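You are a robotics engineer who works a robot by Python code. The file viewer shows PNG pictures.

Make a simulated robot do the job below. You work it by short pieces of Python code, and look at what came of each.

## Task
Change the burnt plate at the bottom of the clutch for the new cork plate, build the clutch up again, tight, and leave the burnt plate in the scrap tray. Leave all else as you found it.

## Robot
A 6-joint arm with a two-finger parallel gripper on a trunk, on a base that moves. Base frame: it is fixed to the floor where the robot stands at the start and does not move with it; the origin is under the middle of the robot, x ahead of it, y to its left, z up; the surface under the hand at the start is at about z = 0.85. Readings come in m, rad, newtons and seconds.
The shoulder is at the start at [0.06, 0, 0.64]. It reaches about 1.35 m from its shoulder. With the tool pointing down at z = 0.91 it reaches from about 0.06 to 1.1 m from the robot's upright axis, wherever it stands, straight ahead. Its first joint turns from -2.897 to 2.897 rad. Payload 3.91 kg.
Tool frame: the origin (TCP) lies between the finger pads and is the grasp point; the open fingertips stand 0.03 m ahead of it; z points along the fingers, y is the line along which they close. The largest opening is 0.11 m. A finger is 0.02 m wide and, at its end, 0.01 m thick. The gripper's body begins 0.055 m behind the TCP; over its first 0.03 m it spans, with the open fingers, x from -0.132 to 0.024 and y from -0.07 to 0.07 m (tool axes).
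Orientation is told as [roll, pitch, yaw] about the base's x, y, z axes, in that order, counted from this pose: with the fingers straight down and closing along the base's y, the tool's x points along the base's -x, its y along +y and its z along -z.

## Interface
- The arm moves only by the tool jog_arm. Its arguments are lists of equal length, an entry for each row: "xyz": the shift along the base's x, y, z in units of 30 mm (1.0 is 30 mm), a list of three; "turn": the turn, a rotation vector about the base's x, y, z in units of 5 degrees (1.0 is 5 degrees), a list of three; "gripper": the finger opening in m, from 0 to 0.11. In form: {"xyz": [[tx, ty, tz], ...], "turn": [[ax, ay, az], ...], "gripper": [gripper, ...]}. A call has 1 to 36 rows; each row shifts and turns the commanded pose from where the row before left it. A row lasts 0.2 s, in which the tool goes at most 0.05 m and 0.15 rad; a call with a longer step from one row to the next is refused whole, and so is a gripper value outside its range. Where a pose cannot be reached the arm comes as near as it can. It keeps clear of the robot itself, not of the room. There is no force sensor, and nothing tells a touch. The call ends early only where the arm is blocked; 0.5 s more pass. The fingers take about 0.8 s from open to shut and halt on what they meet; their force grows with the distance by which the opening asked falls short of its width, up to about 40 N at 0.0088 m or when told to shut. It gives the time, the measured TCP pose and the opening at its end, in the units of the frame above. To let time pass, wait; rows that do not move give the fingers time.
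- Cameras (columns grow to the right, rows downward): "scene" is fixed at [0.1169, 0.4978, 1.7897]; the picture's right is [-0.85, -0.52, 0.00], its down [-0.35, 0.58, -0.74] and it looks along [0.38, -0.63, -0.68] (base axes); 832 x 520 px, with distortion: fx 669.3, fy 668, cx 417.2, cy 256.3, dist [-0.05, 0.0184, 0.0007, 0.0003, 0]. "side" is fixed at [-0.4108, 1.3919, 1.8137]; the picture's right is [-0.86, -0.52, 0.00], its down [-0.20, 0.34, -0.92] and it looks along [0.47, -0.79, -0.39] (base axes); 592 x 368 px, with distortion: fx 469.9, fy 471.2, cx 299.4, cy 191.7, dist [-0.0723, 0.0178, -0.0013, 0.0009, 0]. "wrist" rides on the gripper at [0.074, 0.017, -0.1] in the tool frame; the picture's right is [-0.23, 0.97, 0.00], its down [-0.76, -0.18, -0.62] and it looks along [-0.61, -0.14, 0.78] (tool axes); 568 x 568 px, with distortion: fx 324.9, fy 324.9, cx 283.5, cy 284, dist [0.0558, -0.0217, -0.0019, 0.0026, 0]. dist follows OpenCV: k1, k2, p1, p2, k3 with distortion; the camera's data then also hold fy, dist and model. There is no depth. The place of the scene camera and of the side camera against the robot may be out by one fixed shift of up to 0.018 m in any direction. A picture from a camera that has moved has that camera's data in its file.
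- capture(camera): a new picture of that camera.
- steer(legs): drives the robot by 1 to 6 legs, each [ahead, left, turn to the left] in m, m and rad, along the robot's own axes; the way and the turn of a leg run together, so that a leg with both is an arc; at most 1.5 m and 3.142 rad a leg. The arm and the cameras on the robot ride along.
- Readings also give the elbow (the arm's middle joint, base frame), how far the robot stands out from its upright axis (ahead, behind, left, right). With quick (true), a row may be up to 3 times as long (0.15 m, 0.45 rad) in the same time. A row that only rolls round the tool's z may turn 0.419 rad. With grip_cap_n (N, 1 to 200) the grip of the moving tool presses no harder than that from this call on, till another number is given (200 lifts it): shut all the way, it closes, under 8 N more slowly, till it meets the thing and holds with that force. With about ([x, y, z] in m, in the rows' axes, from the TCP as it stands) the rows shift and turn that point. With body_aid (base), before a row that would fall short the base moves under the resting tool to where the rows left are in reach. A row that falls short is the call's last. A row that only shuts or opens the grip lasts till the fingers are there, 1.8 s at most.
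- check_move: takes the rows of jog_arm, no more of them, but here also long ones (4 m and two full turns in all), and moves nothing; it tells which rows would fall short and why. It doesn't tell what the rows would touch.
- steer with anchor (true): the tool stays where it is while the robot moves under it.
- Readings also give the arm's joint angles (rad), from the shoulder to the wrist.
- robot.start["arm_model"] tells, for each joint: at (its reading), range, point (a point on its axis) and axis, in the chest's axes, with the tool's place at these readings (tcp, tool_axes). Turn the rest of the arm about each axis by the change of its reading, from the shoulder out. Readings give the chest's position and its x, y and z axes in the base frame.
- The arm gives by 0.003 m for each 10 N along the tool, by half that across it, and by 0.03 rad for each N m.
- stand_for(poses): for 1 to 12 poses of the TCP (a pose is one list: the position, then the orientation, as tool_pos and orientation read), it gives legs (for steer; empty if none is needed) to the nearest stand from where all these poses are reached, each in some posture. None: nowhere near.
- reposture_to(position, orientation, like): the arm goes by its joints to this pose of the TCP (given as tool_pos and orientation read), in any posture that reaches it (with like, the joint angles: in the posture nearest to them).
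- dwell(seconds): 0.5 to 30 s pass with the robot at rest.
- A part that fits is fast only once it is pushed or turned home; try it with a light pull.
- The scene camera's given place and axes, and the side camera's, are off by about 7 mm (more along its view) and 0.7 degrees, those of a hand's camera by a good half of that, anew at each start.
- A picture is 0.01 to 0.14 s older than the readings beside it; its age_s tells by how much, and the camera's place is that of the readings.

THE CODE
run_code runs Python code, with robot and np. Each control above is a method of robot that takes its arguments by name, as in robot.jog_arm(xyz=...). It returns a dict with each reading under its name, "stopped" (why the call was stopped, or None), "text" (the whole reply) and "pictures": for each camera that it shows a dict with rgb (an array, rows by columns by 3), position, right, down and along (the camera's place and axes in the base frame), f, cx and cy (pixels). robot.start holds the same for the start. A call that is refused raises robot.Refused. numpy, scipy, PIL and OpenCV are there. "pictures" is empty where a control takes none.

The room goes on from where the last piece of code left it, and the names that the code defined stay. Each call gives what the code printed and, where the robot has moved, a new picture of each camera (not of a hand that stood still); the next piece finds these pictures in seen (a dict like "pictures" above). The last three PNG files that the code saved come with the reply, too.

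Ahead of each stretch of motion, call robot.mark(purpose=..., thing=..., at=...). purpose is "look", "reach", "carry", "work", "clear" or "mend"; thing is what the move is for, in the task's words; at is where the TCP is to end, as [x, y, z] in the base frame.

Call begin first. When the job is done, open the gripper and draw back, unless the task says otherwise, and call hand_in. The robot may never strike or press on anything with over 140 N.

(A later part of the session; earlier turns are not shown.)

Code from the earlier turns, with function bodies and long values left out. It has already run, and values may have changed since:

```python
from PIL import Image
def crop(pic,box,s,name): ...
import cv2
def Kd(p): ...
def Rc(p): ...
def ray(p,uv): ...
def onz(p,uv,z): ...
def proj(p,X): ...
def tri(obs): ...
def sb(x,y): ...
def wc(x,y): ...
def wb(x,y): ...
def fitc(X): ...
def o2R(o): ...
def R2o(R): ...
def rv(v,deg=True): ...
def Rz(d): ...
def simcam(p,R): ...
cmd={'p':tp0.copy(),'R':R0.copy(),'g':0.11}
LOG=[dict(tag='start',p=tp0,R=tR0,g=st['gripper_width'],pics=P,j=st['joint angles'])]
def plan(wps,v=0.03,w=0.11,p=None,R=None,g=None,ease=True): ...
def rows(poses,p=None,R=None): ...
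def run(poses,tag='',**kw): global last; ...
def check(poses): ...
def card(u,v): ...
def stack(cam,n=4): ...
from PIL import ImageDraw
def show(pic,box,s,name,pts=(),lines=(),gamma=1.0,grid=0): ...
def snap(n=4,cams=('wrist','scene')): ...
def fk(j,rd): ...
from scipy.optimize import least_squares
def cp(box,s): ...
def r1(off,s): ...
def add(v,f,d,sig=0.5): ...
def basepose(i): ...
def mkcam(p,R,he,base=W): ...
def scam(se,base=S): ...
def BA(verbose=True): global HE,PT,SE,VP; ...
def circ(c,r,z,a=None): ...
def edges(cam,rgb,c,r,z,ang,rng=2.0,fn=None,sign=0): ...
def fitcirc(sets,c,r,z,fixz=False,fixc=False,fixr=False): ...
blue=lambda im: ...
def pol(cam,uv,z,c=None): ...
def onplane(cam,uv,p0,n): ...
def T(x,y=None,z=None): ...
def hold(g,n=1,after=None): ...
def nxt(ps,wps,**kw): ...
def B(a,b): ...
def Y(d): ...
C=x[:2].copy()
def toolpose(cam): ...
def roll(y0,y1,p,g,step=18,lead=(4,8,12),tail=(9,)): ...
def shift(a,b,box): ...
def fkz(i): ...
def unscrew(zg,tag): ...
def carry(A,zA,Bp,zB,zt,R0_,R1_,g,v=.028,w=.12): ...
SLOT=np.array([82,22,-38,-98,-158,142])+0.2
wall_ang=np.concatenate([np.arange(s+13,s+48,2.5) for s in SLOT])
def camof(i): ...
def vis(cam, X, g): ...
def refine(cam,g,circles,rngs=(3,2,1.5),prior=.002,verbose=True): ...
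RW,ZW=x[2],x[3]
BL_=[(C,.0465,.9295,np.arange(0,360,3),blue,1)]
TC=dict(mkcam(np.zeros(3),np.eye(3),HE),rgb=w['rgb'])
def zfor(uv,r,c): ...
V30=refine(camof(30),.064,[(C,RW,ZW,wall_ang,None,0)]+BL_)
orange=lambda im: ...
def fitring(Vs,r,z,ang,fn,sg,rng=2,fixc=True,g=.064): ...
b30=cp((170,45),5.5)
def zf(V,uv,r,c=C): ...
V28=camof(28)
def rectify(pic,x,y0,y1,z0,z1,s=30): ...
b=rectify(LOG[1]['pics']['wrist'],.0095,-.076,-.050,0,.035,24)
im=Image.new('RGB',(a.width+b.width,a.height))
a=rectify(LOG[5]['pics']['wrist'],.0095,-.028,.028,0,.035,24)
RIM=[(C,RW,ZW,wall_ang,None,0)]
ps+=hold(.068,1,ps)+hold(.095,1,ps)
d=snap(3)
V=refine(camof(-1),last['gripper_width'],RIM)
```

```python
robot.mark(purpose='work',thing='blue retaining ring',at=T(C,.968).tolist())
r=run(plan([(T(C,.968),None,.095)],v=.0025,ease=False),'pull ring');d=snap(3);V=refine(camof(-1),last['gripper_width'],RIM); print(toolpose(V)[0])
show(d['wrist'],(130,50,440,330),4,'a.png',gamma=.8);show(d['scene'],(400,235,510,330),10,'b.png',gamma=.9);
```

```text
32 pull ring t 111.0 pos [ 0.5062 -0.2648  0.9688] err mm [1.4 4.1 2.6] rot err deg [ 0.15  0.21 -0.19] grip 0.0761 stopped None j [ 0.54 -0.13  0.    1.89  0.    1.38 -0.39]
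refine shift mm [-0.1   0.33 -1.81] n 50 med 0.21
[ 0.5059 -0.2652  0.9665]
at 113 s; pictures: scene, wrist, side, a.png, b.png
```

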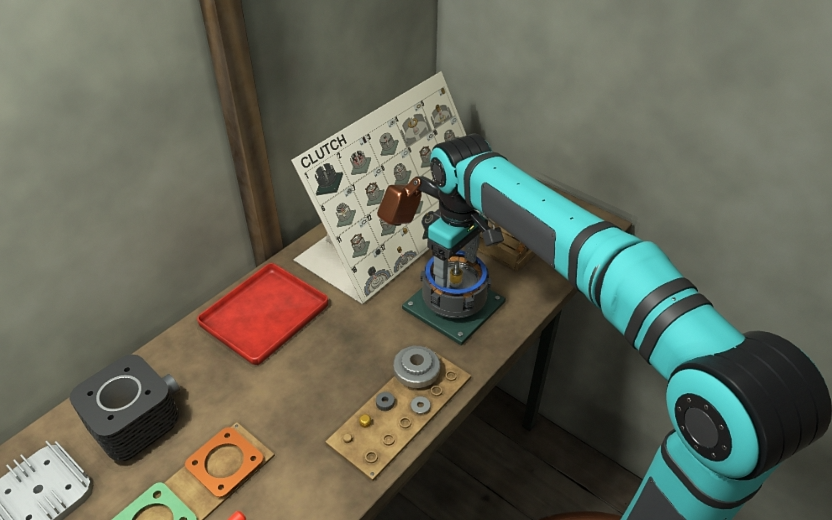

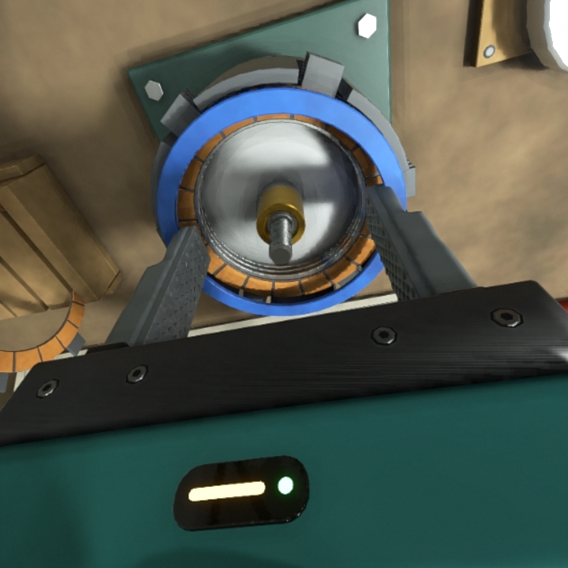

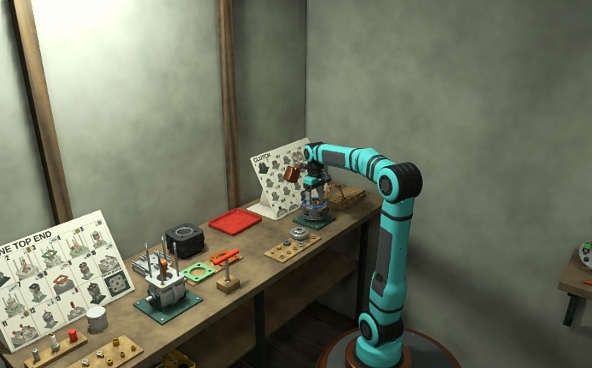

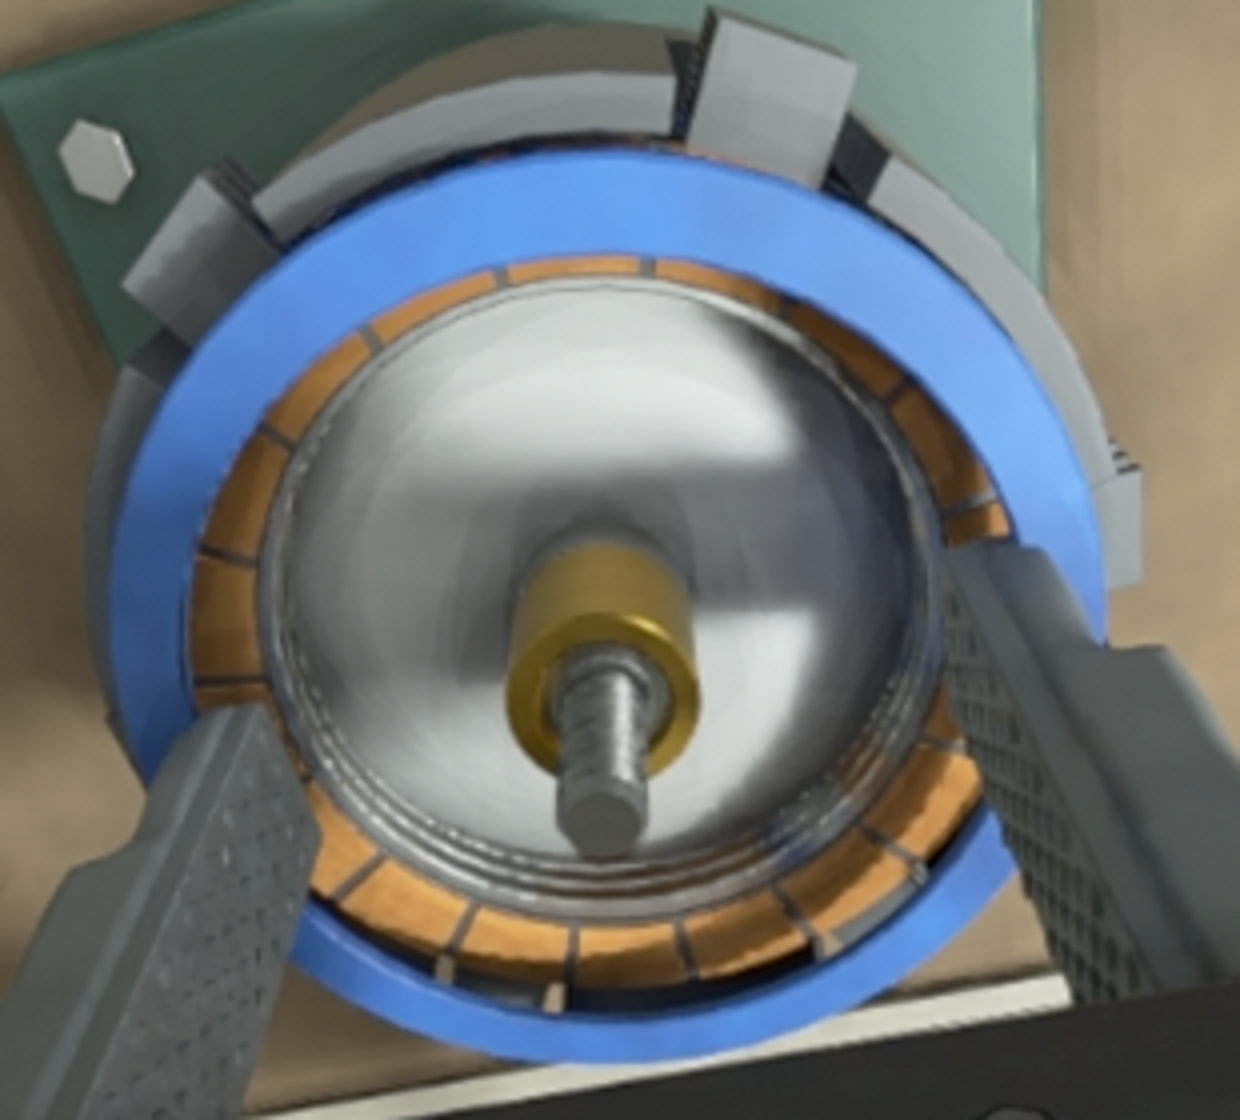

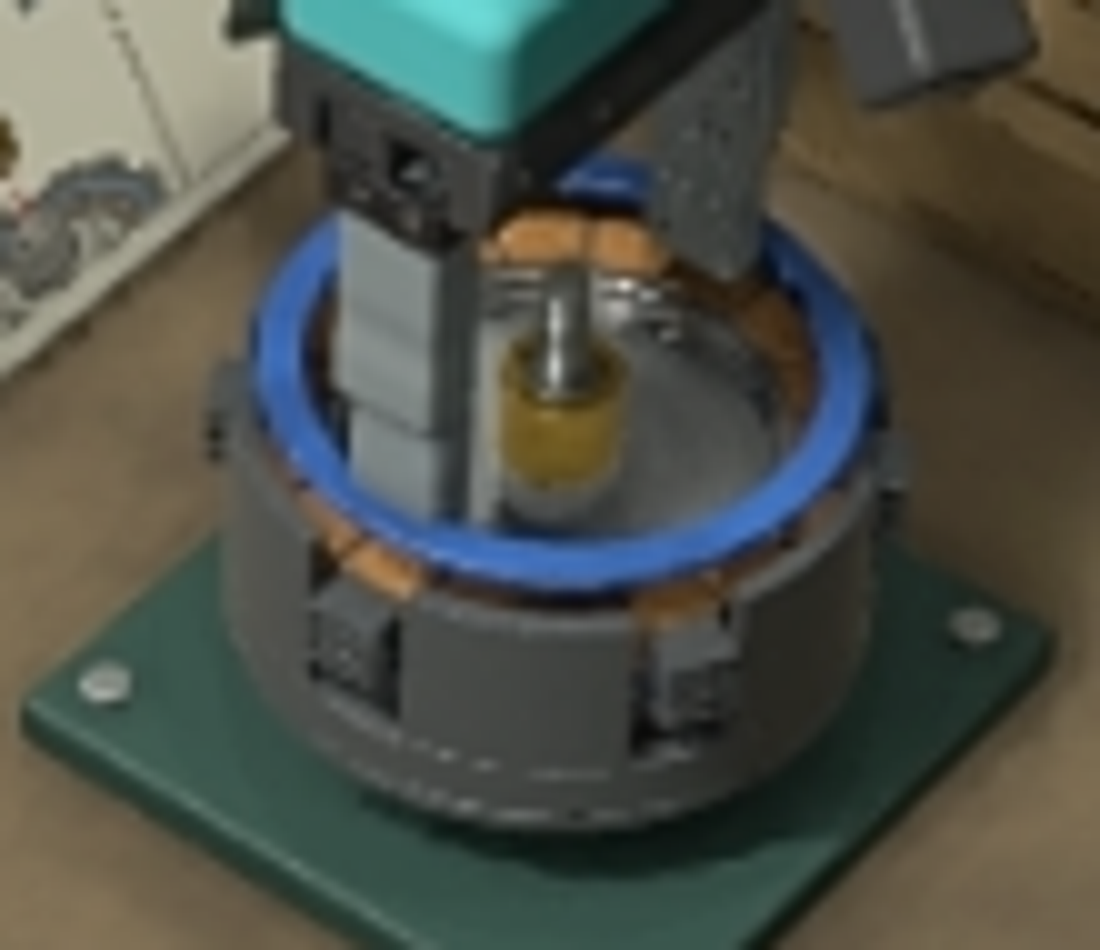

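```python
Pr=B(.605,.01);print(Pr)
robot.mark(purpose='carry',thing='blue retaining ring',at=T(Pr,.882).tolist())
D=Pr-C
ps=plan([(T(C,1.003),None,.095),(T(C+D*.15,1.01),None,.095),(T(C+D*.55,.995),None,.095),(T(C+D*.92,.935),None,.095),(T(Pr,.90),None,.095)],v=.022)
ps=nxt(ps,[(T(Pr,.8815),None,.095)],v=.005)
r=run(ps,'ring down');d=snap(4)
print(fkz(-1)-LOG[-1]['cp'])
show(d['wrist'],(130,50,440,330),4,'a.png',gamma=.8);show(d['wrist'],(240,290,320,325),16,'b.png',gamma=.7,grid=10);
```

```text
[ 0.6008 -0.0722]
33 ring down t 118.4 pos [ 0.6004 -0.0734  0.8817] err mm [0.5 1.8 2. ] rot err deg [ 0.03  0.23 -0.19] grip 0.0761 stopped None j [ 0.13 -0.05  0.    1.98  0.    1.22  0.01]
[-0.0015  0.0024  0.004 ]
at 121 s; pictures: scene, wrist, side, a.png, b.png
```

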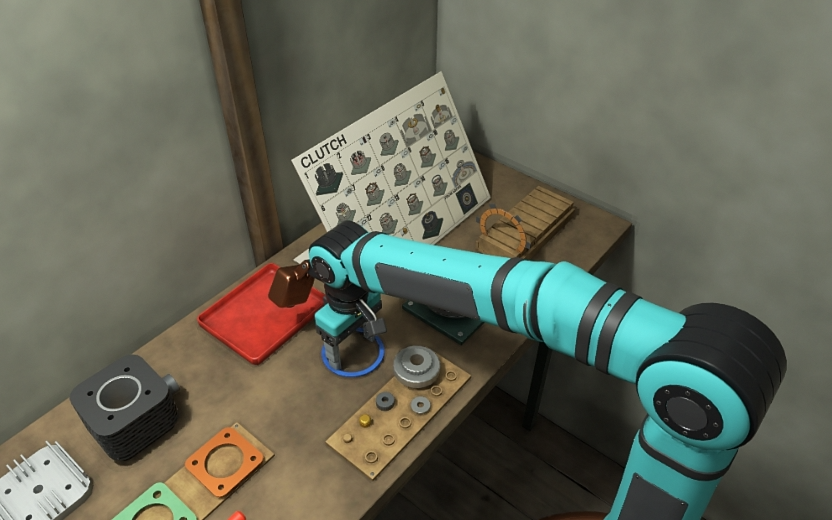

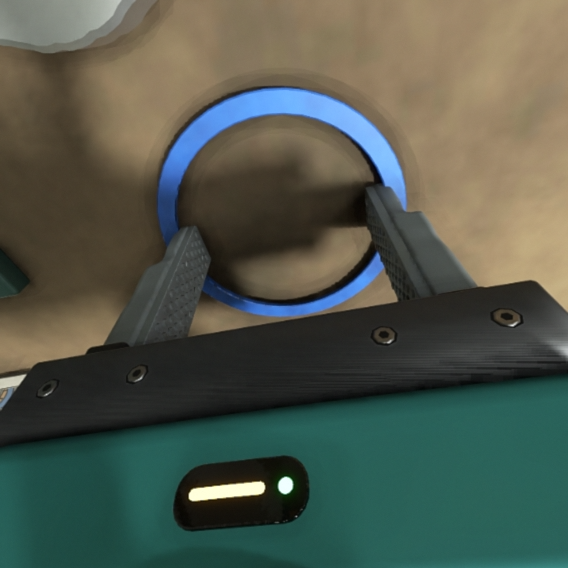

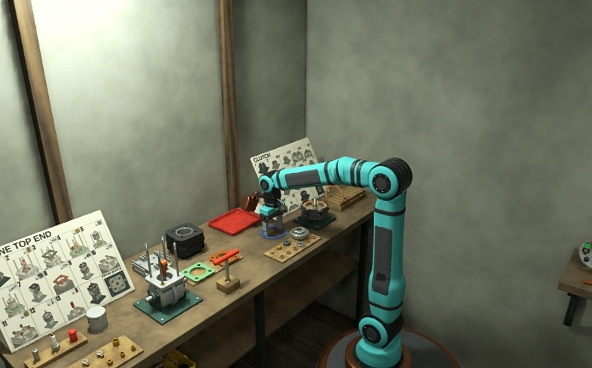

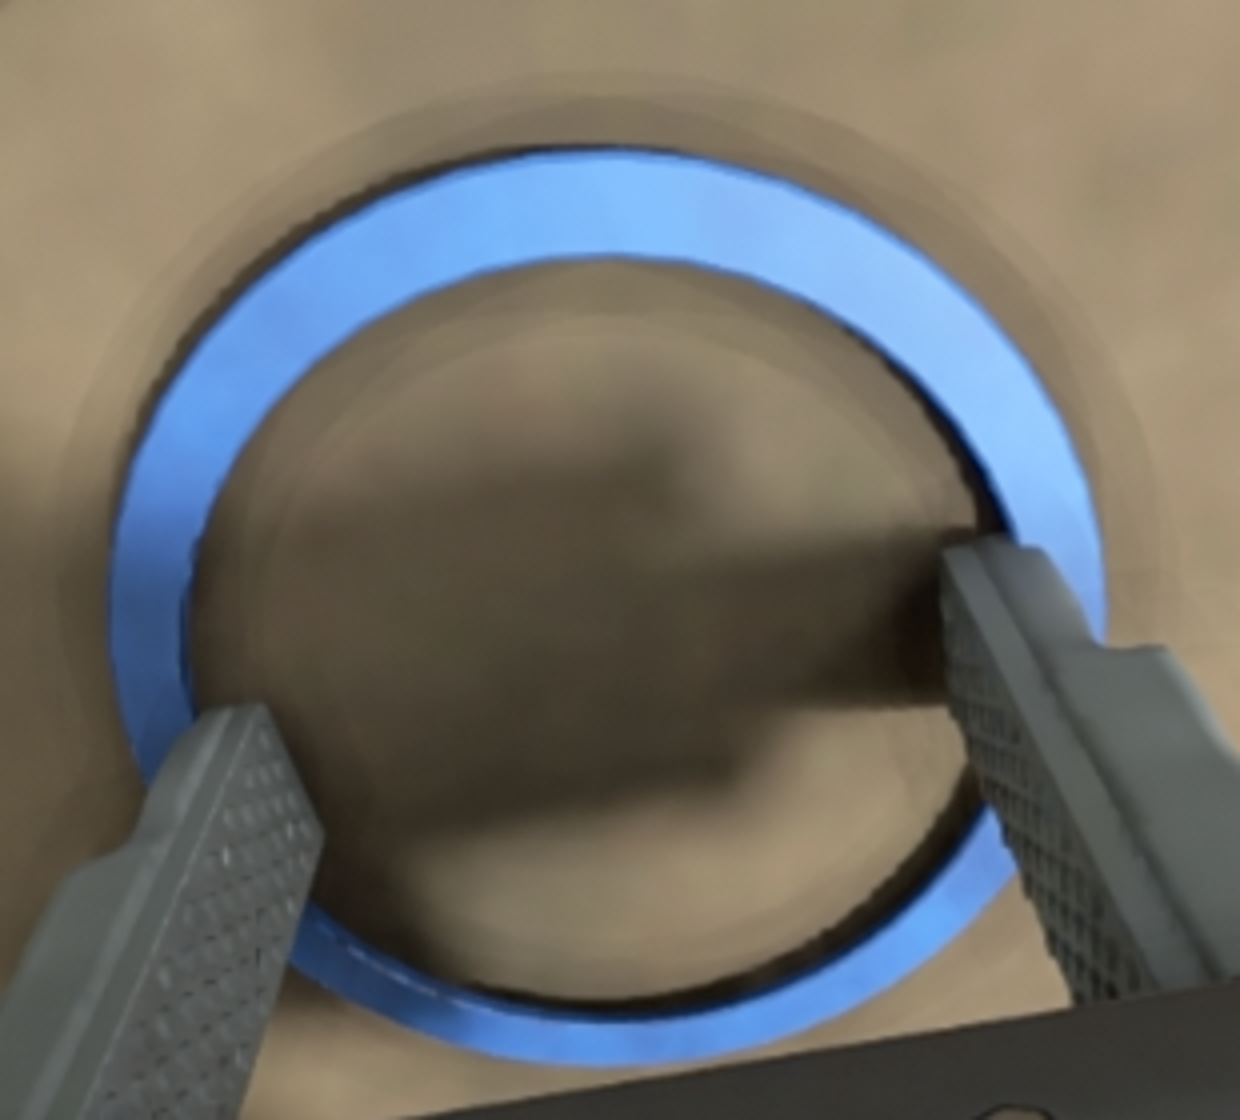

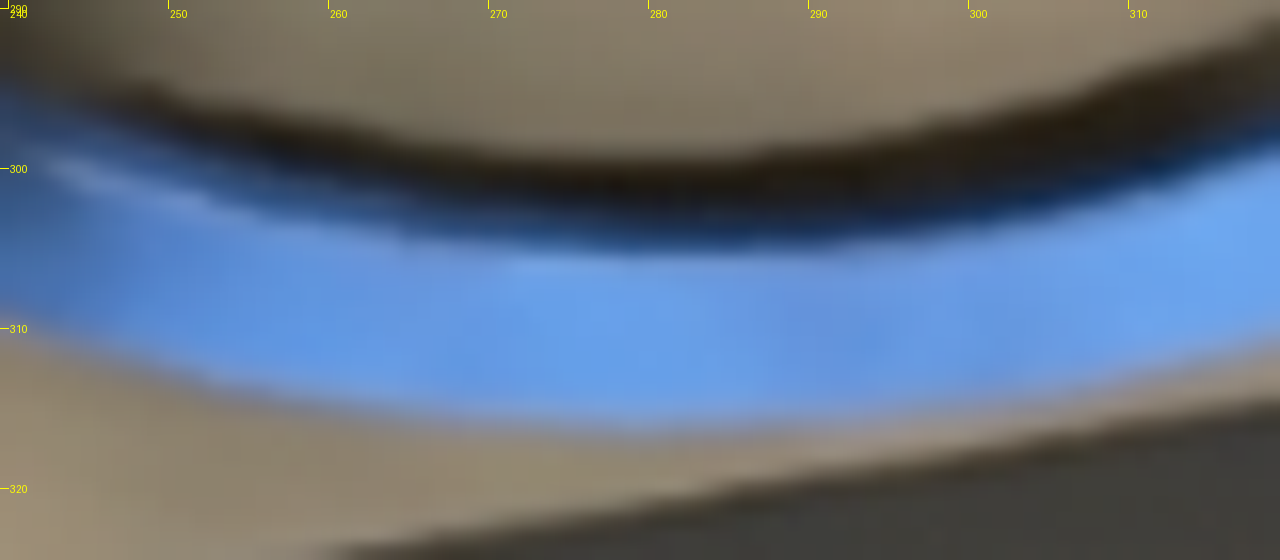

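```python
def toolview(i): return dict(mkcam(np.zeros(3),np.eye(3),HE),rgb=LOG[i]['pics']['wrist']['rgb'])
def ringfit(V,c,z,specs,g,rngs=(4,2,1.2),fixz=False,tilt=False):
    """specs: (r,dz,angles,fn,sign); fits centre and height"""
    c=np.array(c,float)
    for rg in rngs:
        sets=[]
        for r,dz,ang,fn,sg in specs:
            a=np.array(ang,float);a=a[vis(V,circ(c,r,z+dz,a),g)];sets.append((r,dz,edges(V,V['rgb'],c,r,z+dz,a,rg,fn,sg)))
        f=lambda x:np.concatenate([np.linalg.norm(onz(V,uv,(z if fixz else x[2])+dz)[:,:2]-x[:2],axis=1)-r for r,dz,uv in sets])/.0002
        s=least_squares(f,np.r_[c,z],loss='cauchy',x_scale=.001);c=s.x[:2];z=z if fixz else s.x[2]
    return np.r_[c,z],round(np.median(np.abs(s.fun))*.2,3),len(s.fun)
def bluespec(near):
    return [(.0465,0,np.arange(near-75,near+76,3),blue,1),(.0545,0,np.arange(near+70,near+291,3),blue,-1)]
print('held',ringfit(toolview(-1),(0,0),.0275,bluespec(0),.076))
robot.mark(purpose='clear',thing='blue retaining ring',at=T(Pr,.92).tolist())
r=run(hold(.064,2),'release ring');d=snap(3)
print('free',ringfit(toolview(-1),(0,0),.0285,bluespec(0),.064))
V=camof(-1);print(ringfit(V,Pr,.853,bluespec(172),.064),toolpose(V)[0],fkz(-1)-LOG[-1]['cp'])
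show(d['wrist'],(130,50,440,330),4,'a.png',gamma=.8);
```

```text
held (array([ 0.0001, -0.0002,  0.0271]), np.float64(0.034), 86)
34 release ring t 122.7 pos [ 0.6007 -0.0733  0.8813] err mm [0.8 1.9 1.6] rot err deg [ 0.05  0.34 -0.19] grip 0.0648 stopped None j [ 0.13 -0.05  0.    1.98  0.    1.22  0.01]
free (array([ 0.0004, -0.0005,  0.0304]), np.float64(0.034), 96)
(array([ 0.6001, -0.0728,  0.8507]), np.float64(0.041), 96) [ 0.6007 -0.0724  0.8814] [-0.0019  0.0025  0.004 ]
at 123 s; pictures: scene, wrist, side, a.png
```

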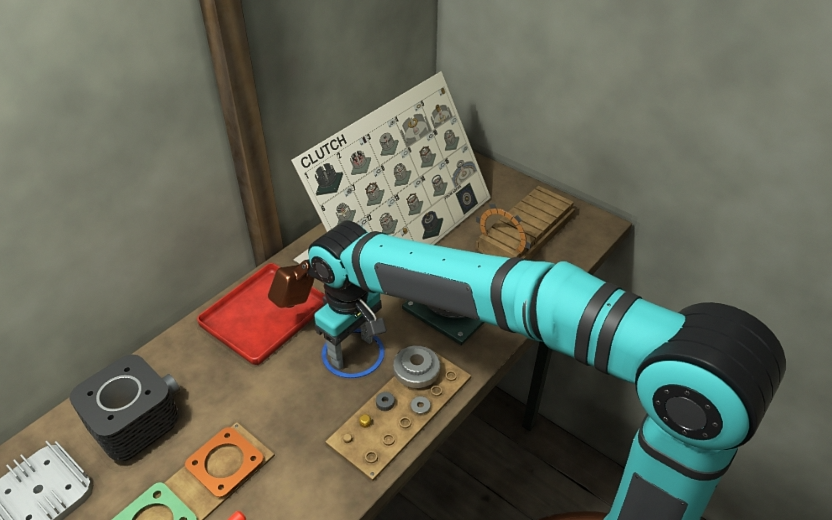

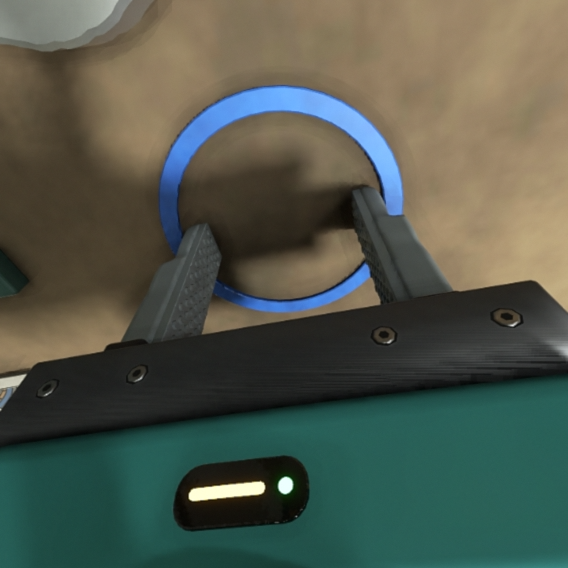

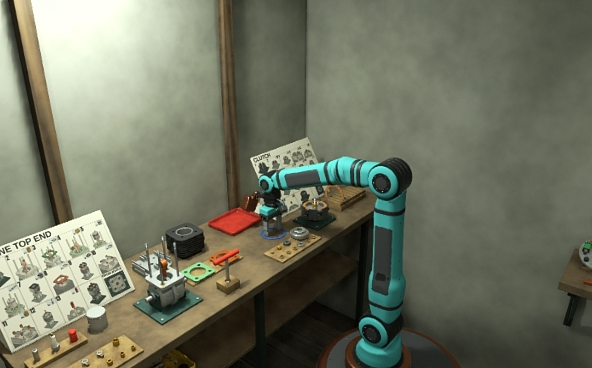

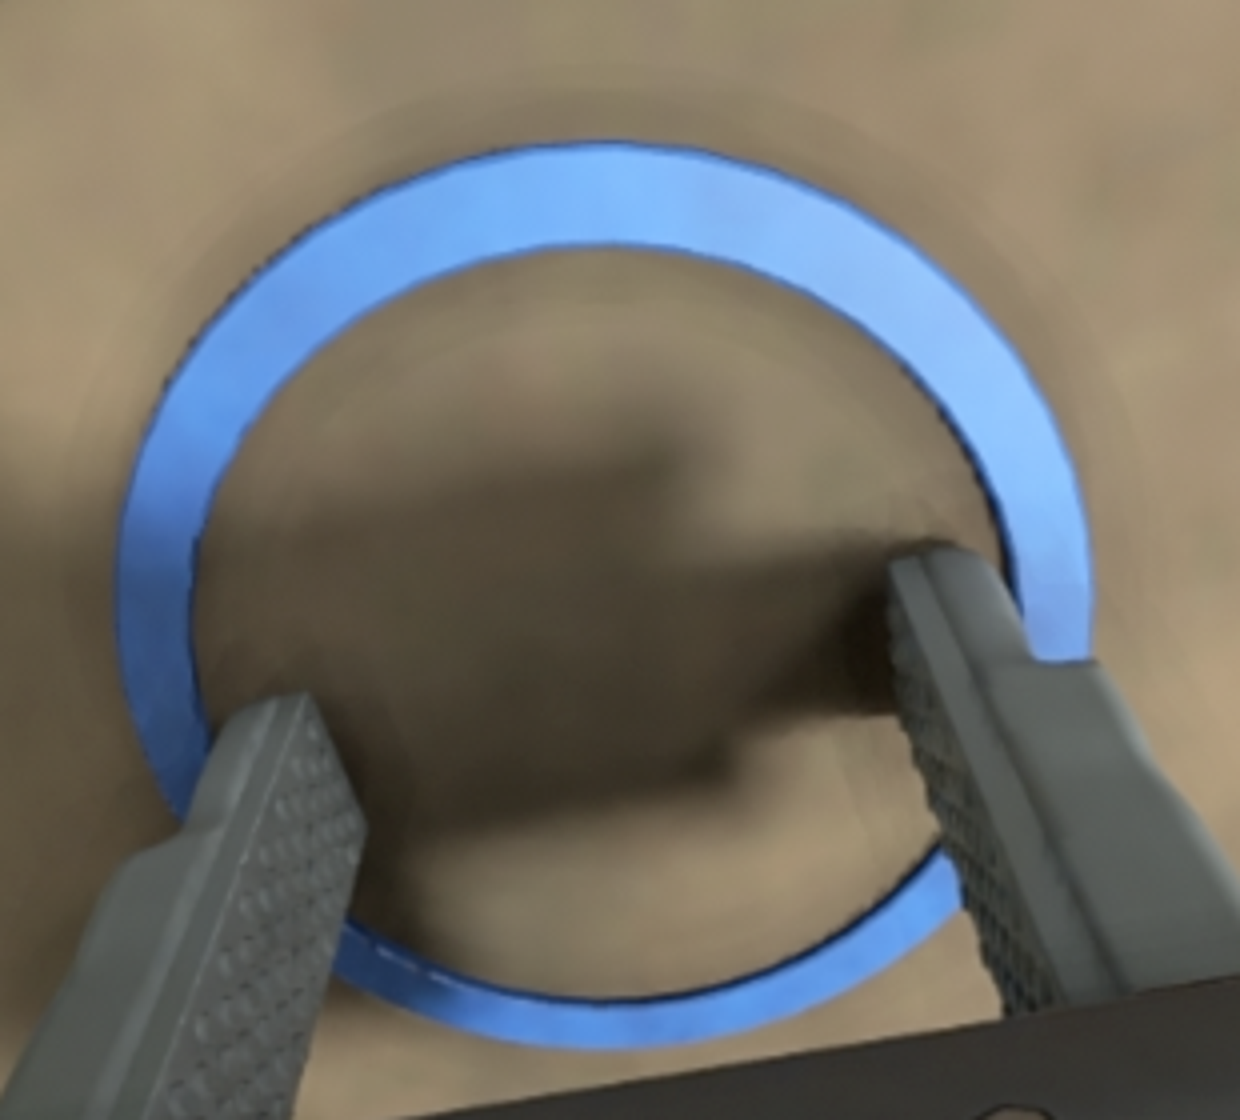

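```python
TIP=.0317
Pr=np.array([.6001,-.0728])
robot.mark(purpose='reach',thing='top cork and steel plate',at=T(C,.9487).tolist())
D=C-Pr
ps=plan([(T(Pr,.905),None,.06),(T(Pr+D*.15,.965),None,.054),(T(Pr+D*.6,1.008),None,.054),(T(C,1.0),None,.054)],v=.028)
r=run(ps,'above plates');d=snap(4);V=refine(camof(-1),.054,RIM); o=toolpose(V)[0]-cmd['p'];print(o)
V35=V
print('cork in',fitring([V],.0422,.9255,range(0,360,3),orange,1,fixc=False,g=.054))
print('cork out',fitring([V],.054,.9255,list(range(90,260,3))+list(np.concatenate([np.arange(s-5,s+6,2) for s in SLOT])),orange,-1,fixc=False,g=.054))
show(d['wrist'],(160,40,410,290),5.5,'a.png',gamma=.9,grid=20);
```

```text
35 above plates t 125.7 pos [ 0.5051 -0.2686  0.9993] err mm [0.3 0.3 1.1] rot err deg [ 0.12  0.04 -0.31] grip 0.0536 stopped None j [ 0.54 -0.13  0.    1.84  0.    1.44 -0.4 ]
refine shift mm [ 0.29 -0.08  0.3 ] n 58 med 0.06
[0.0012 0.0021 0.0021]
cork in [ 0.4387 -0.2401  0.      1.1043  0.    ]
cork out [ 0.4387 -0.2401  0.      1.1043  0.    ]
at 126 s; pictures: scene, wrist, side, a.png
```

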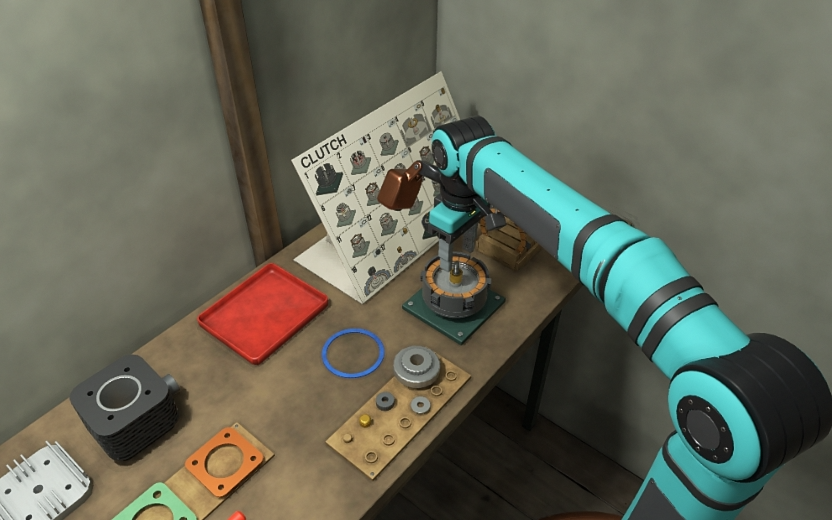

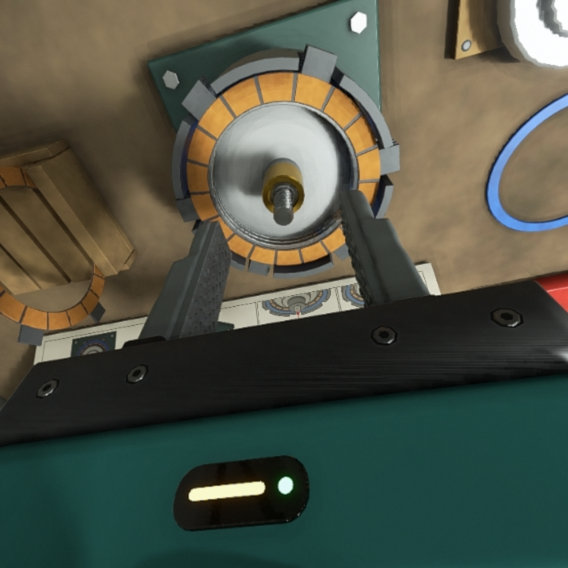

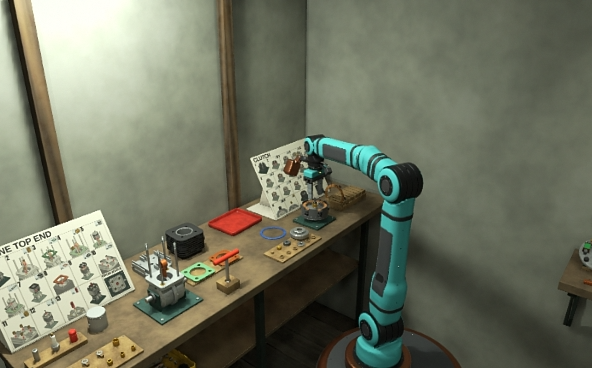

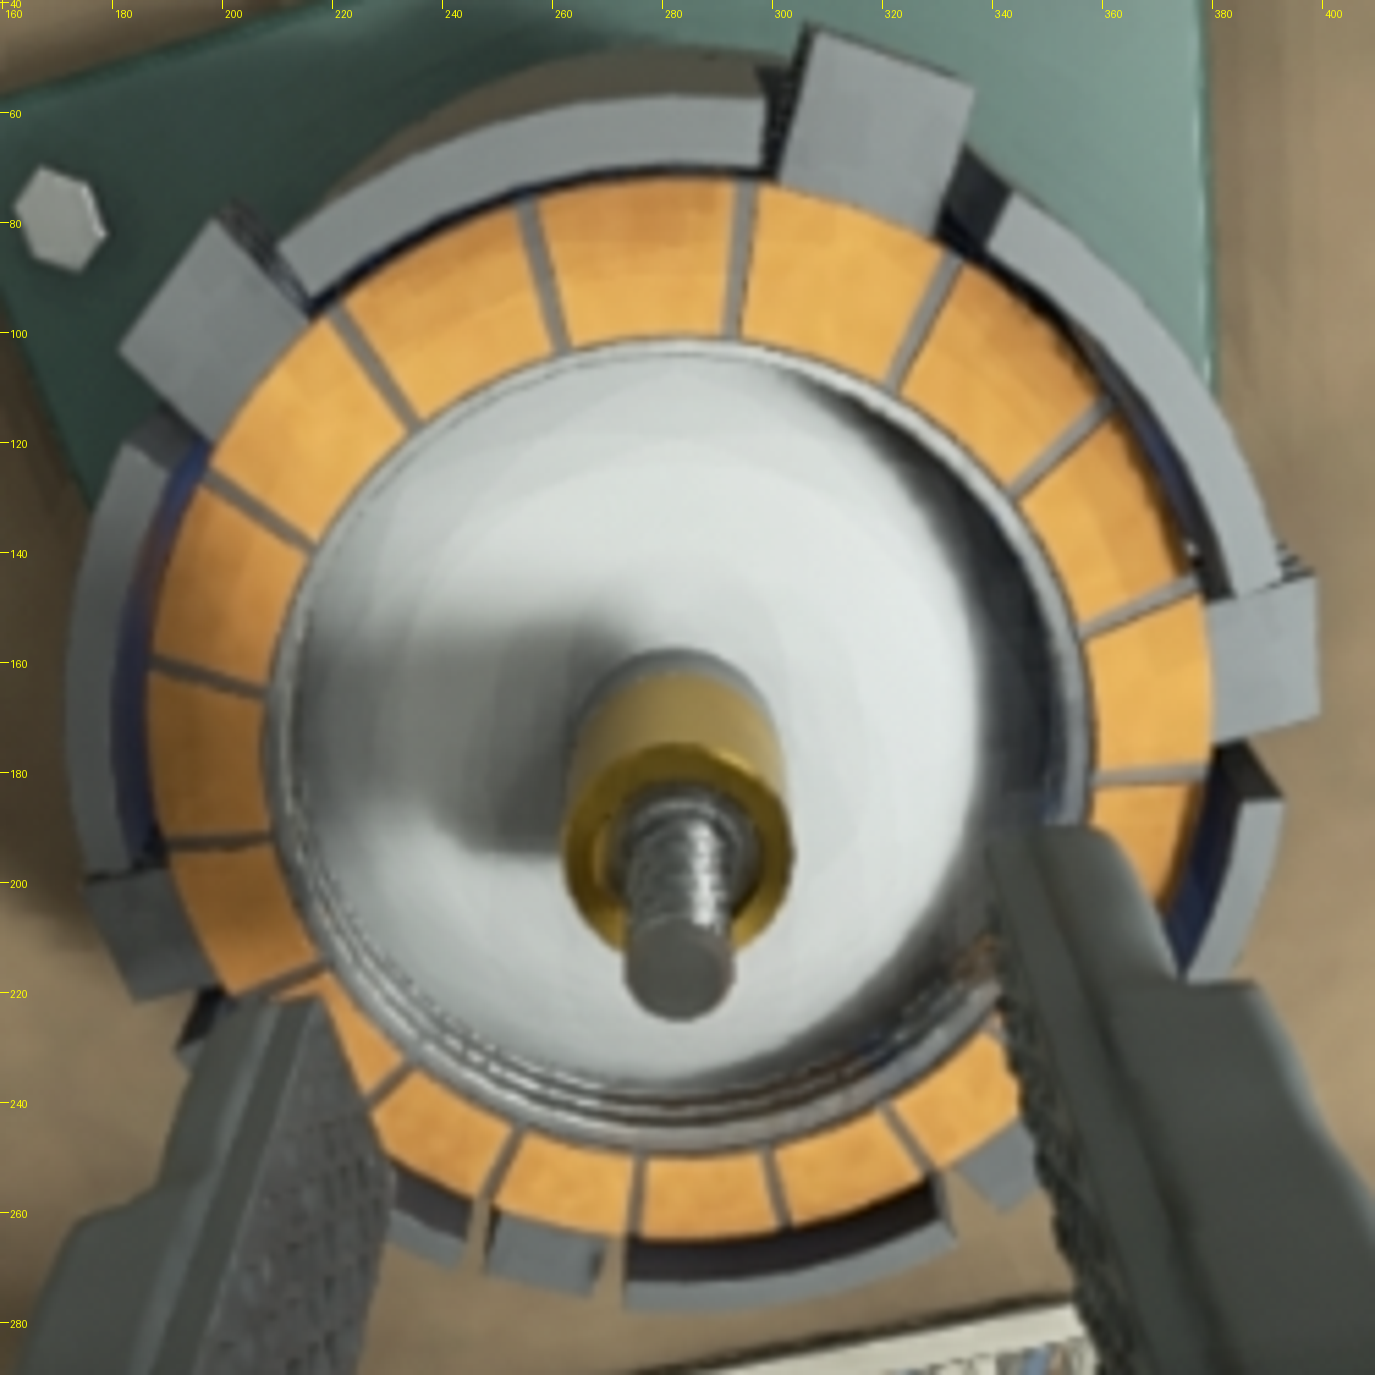

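```python
print('cork in',fitring([V35],.0422,.9255,range(0,360,3),orange,1,g=.054))
print('cork out',fitring([V35],.054,.9255,range(0,360,3),orange,-1,g=.054))
print('bore',fitring([V35],.0555,.9328,wall_ang,lambda im:im.sum(2),1,g=.054))
OFF=np.array([.0012,.0023,.0021])
ps=plan([(T(C,.965),None,.054)],v=.014);ps=nxt(ps,[(T(C,.9487),None,.054)],v=.006);ps+=hold(.054,1,ps)+hold(.08,1,ps)
r=run(ps,'spread in s3');d=snap(2);V=refine(camof(-1),last['gripper_width'],RIM); print(toolpose(V)[0])
robot.mark(purpose='carry',thing='top cork and steel plate',at=T(Pr,.882).tolist())
r=run(plan([(T(C,.972),None,.08)],v=.005),'lift L1');d=snap(3)
show(d['wrist'],(130,50,440,330),4,'a.png',gamma=.8);show(d['scene'],(400,235,510,330),10,'b.png',gamma=.9);
```

```text
cork in [ 0.5057 -0.2659  0.0423  0.9252  0.0654]
cork out [ 0.5057 -0.2659  0.0534  0.9257  0.1264]
bore [ 0.5057 -0.2659  0.0552  0.9324  0.1207]
36 spread in s3 t 133.0 pos [ 0.5049 -0.2653  0.9501] err mm [0.4 2.9 3.5] rot err deg [ 0.41  0.   -0.25] grip 0.0615 stopped None j [ 0.54 -0.12  0.    1.92  0.    1.34 -0.4 ]
refine shift mm [-0.31  0.45  0.41] n 42 med 0.05
[ 0.5052 -0.2653  0.9498]
37 lift L1 t 136.3 pos [ 0.5057 -0.2654  0.9711] err mm [1.2 2.8 1.2] rot err deg [ 0.06  0.05 -0.08] grip 0.0615 stopped None j [ 0.54 -0.13  0.    1.88  0.    1.38 -0.4 ]
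at 139 s; pictures: scene, wrist, side, a.png, b.png
```

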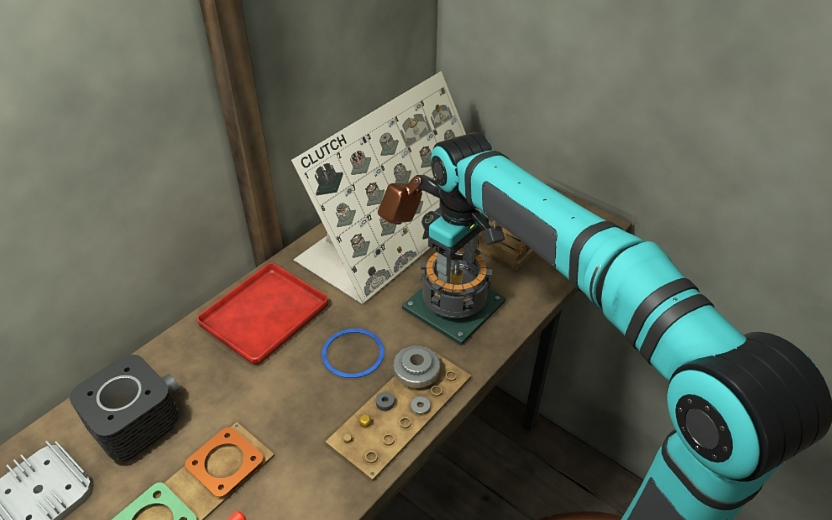

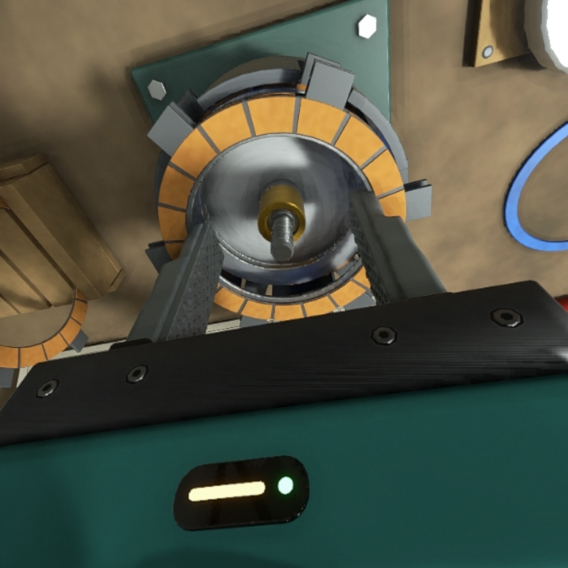

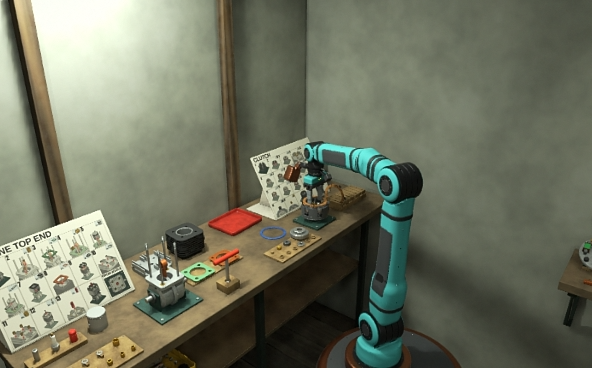

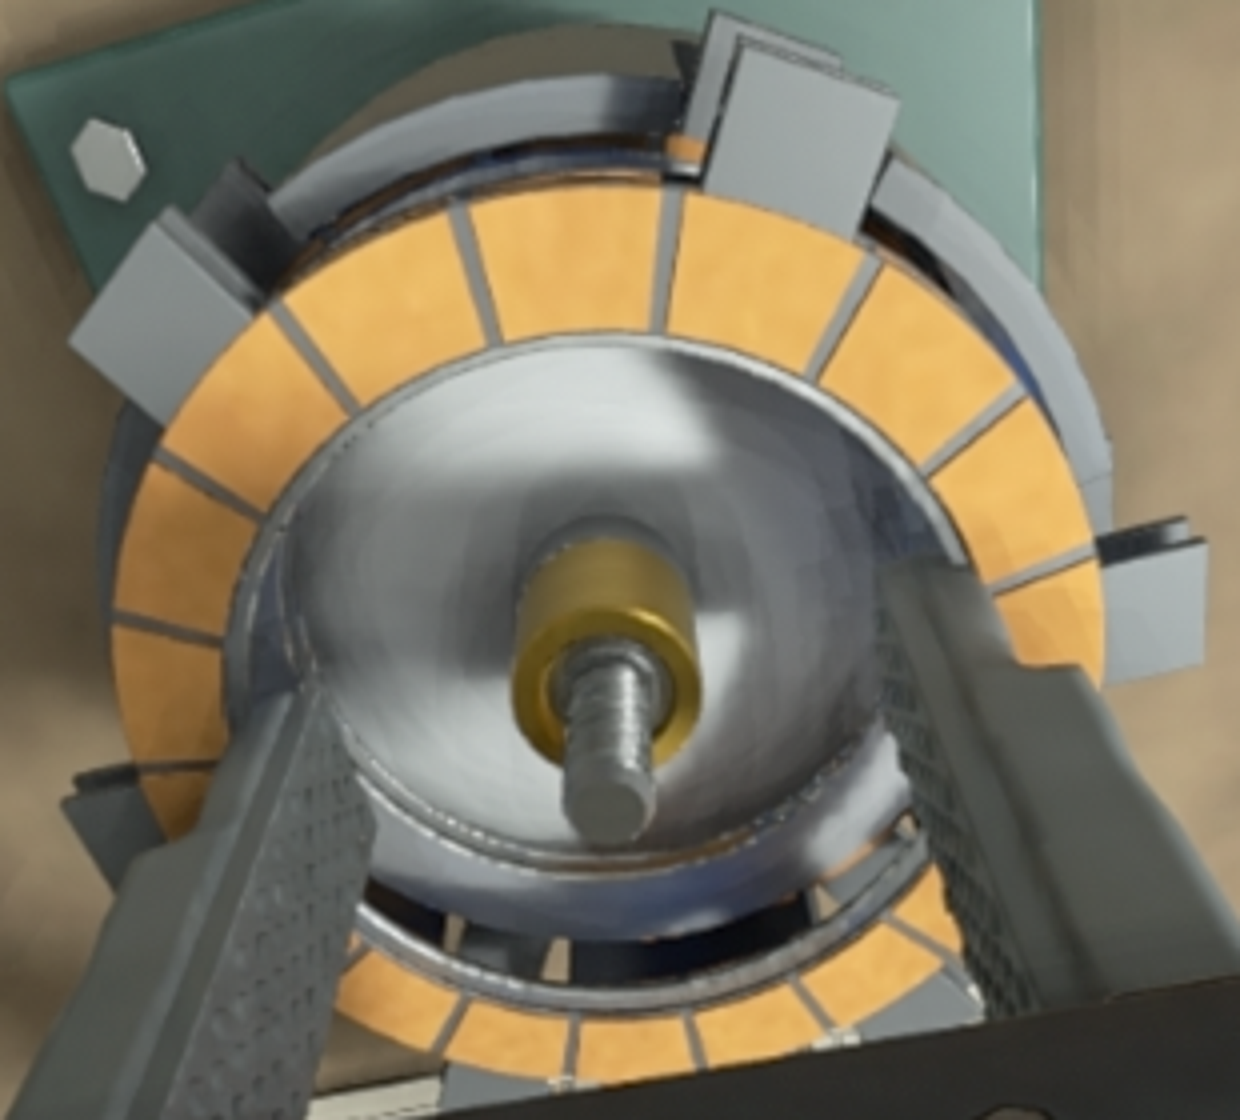

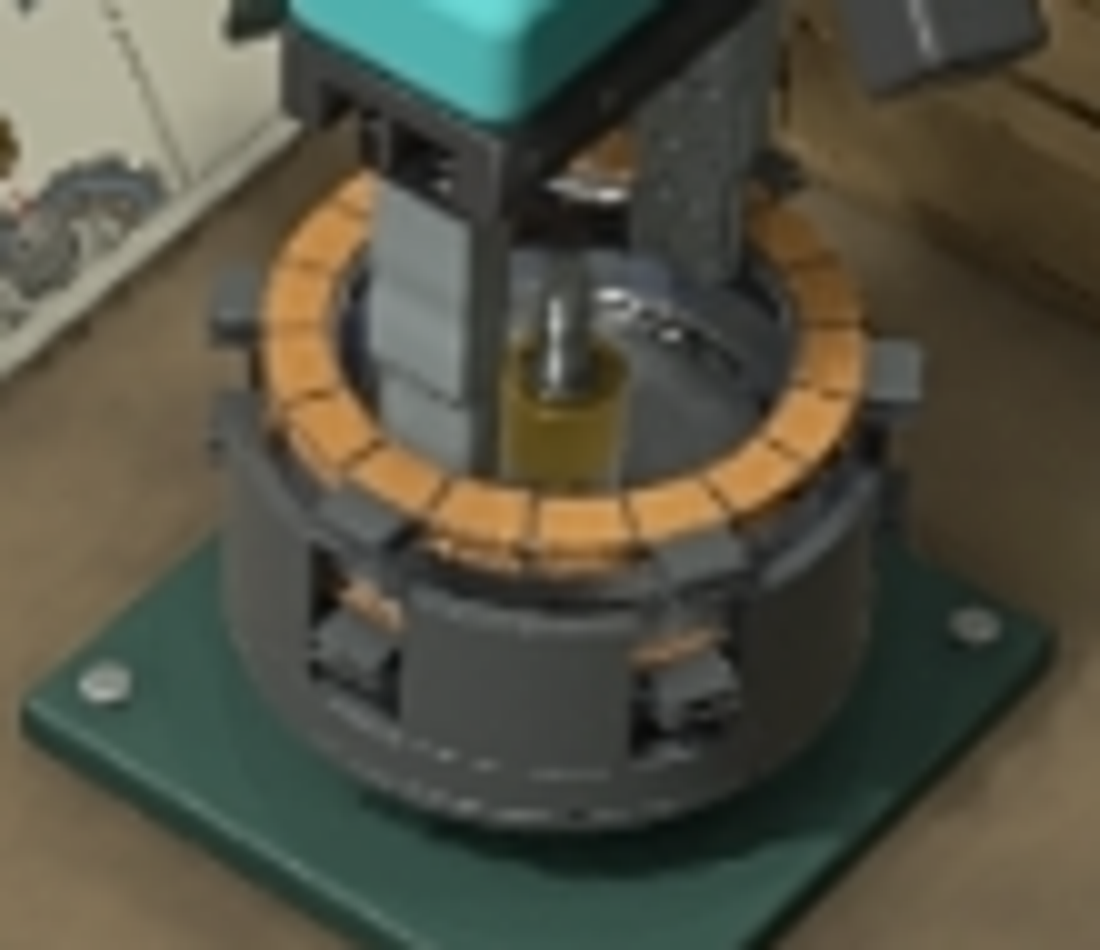

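```python
Pr=np.array([.6007,-.0733])
def toring(zend,g,z0=1.003,v=.02):
    D=Pr-C
    ps=plan([(T(C,z0),None,g),(T(C+D*.15,1.008),None,g),(T(C+D*.55,.99),None,g),(T(C+D*.92,zend+.05),None,g),(T(Pr,zend+.018),None,g)],v=v)
    return nxt(ps,[(T(Pr,zend),None,g)],v=.005)
r=run(toring(.8825,.08,v=.018),'L1 down');d=snap(3)
print(fkz(-1)-LOG[-1]['cp'])
def corkspec(near): return [(.0423,0,np.arange(0,360,3),orange,1),(.0534,0,np.arange(0,360,3),orange,-1)]
print('held',ringfit(toolview(37),(0,0),.024,corkspec(0),.0615),ringfit(toolview(-1),(0,0),.024,corkspec(0),.0615))
show(d['wrist'],(130,50,440,330),4,'a.png',gamma=.8);show(d['scene'],(305,310,400,390),11,'b.png',gamma=.9);
```

```text
38 L1 down t 146.3 pos [ 0.5997 -0.0734  0.8824] err mm [0.2 2.2 2. ] rot err deg [ 0.11 -0.07 -0.14] grip 0.0615 stopped None j [ 0.13 -0.06  0.    1.98  0.    1.22  0.01]
[-0.0021  0.0026  0.0055]
held (array([-0.0008, -0.0002,  0.0239]), np.float64(0.068), 155) (array([-0.0009, -0.0002,  0.0239]), np.float64(0.068), 152)
at 149 s; pictures: scene, wrist, side, a.png, b.png
```

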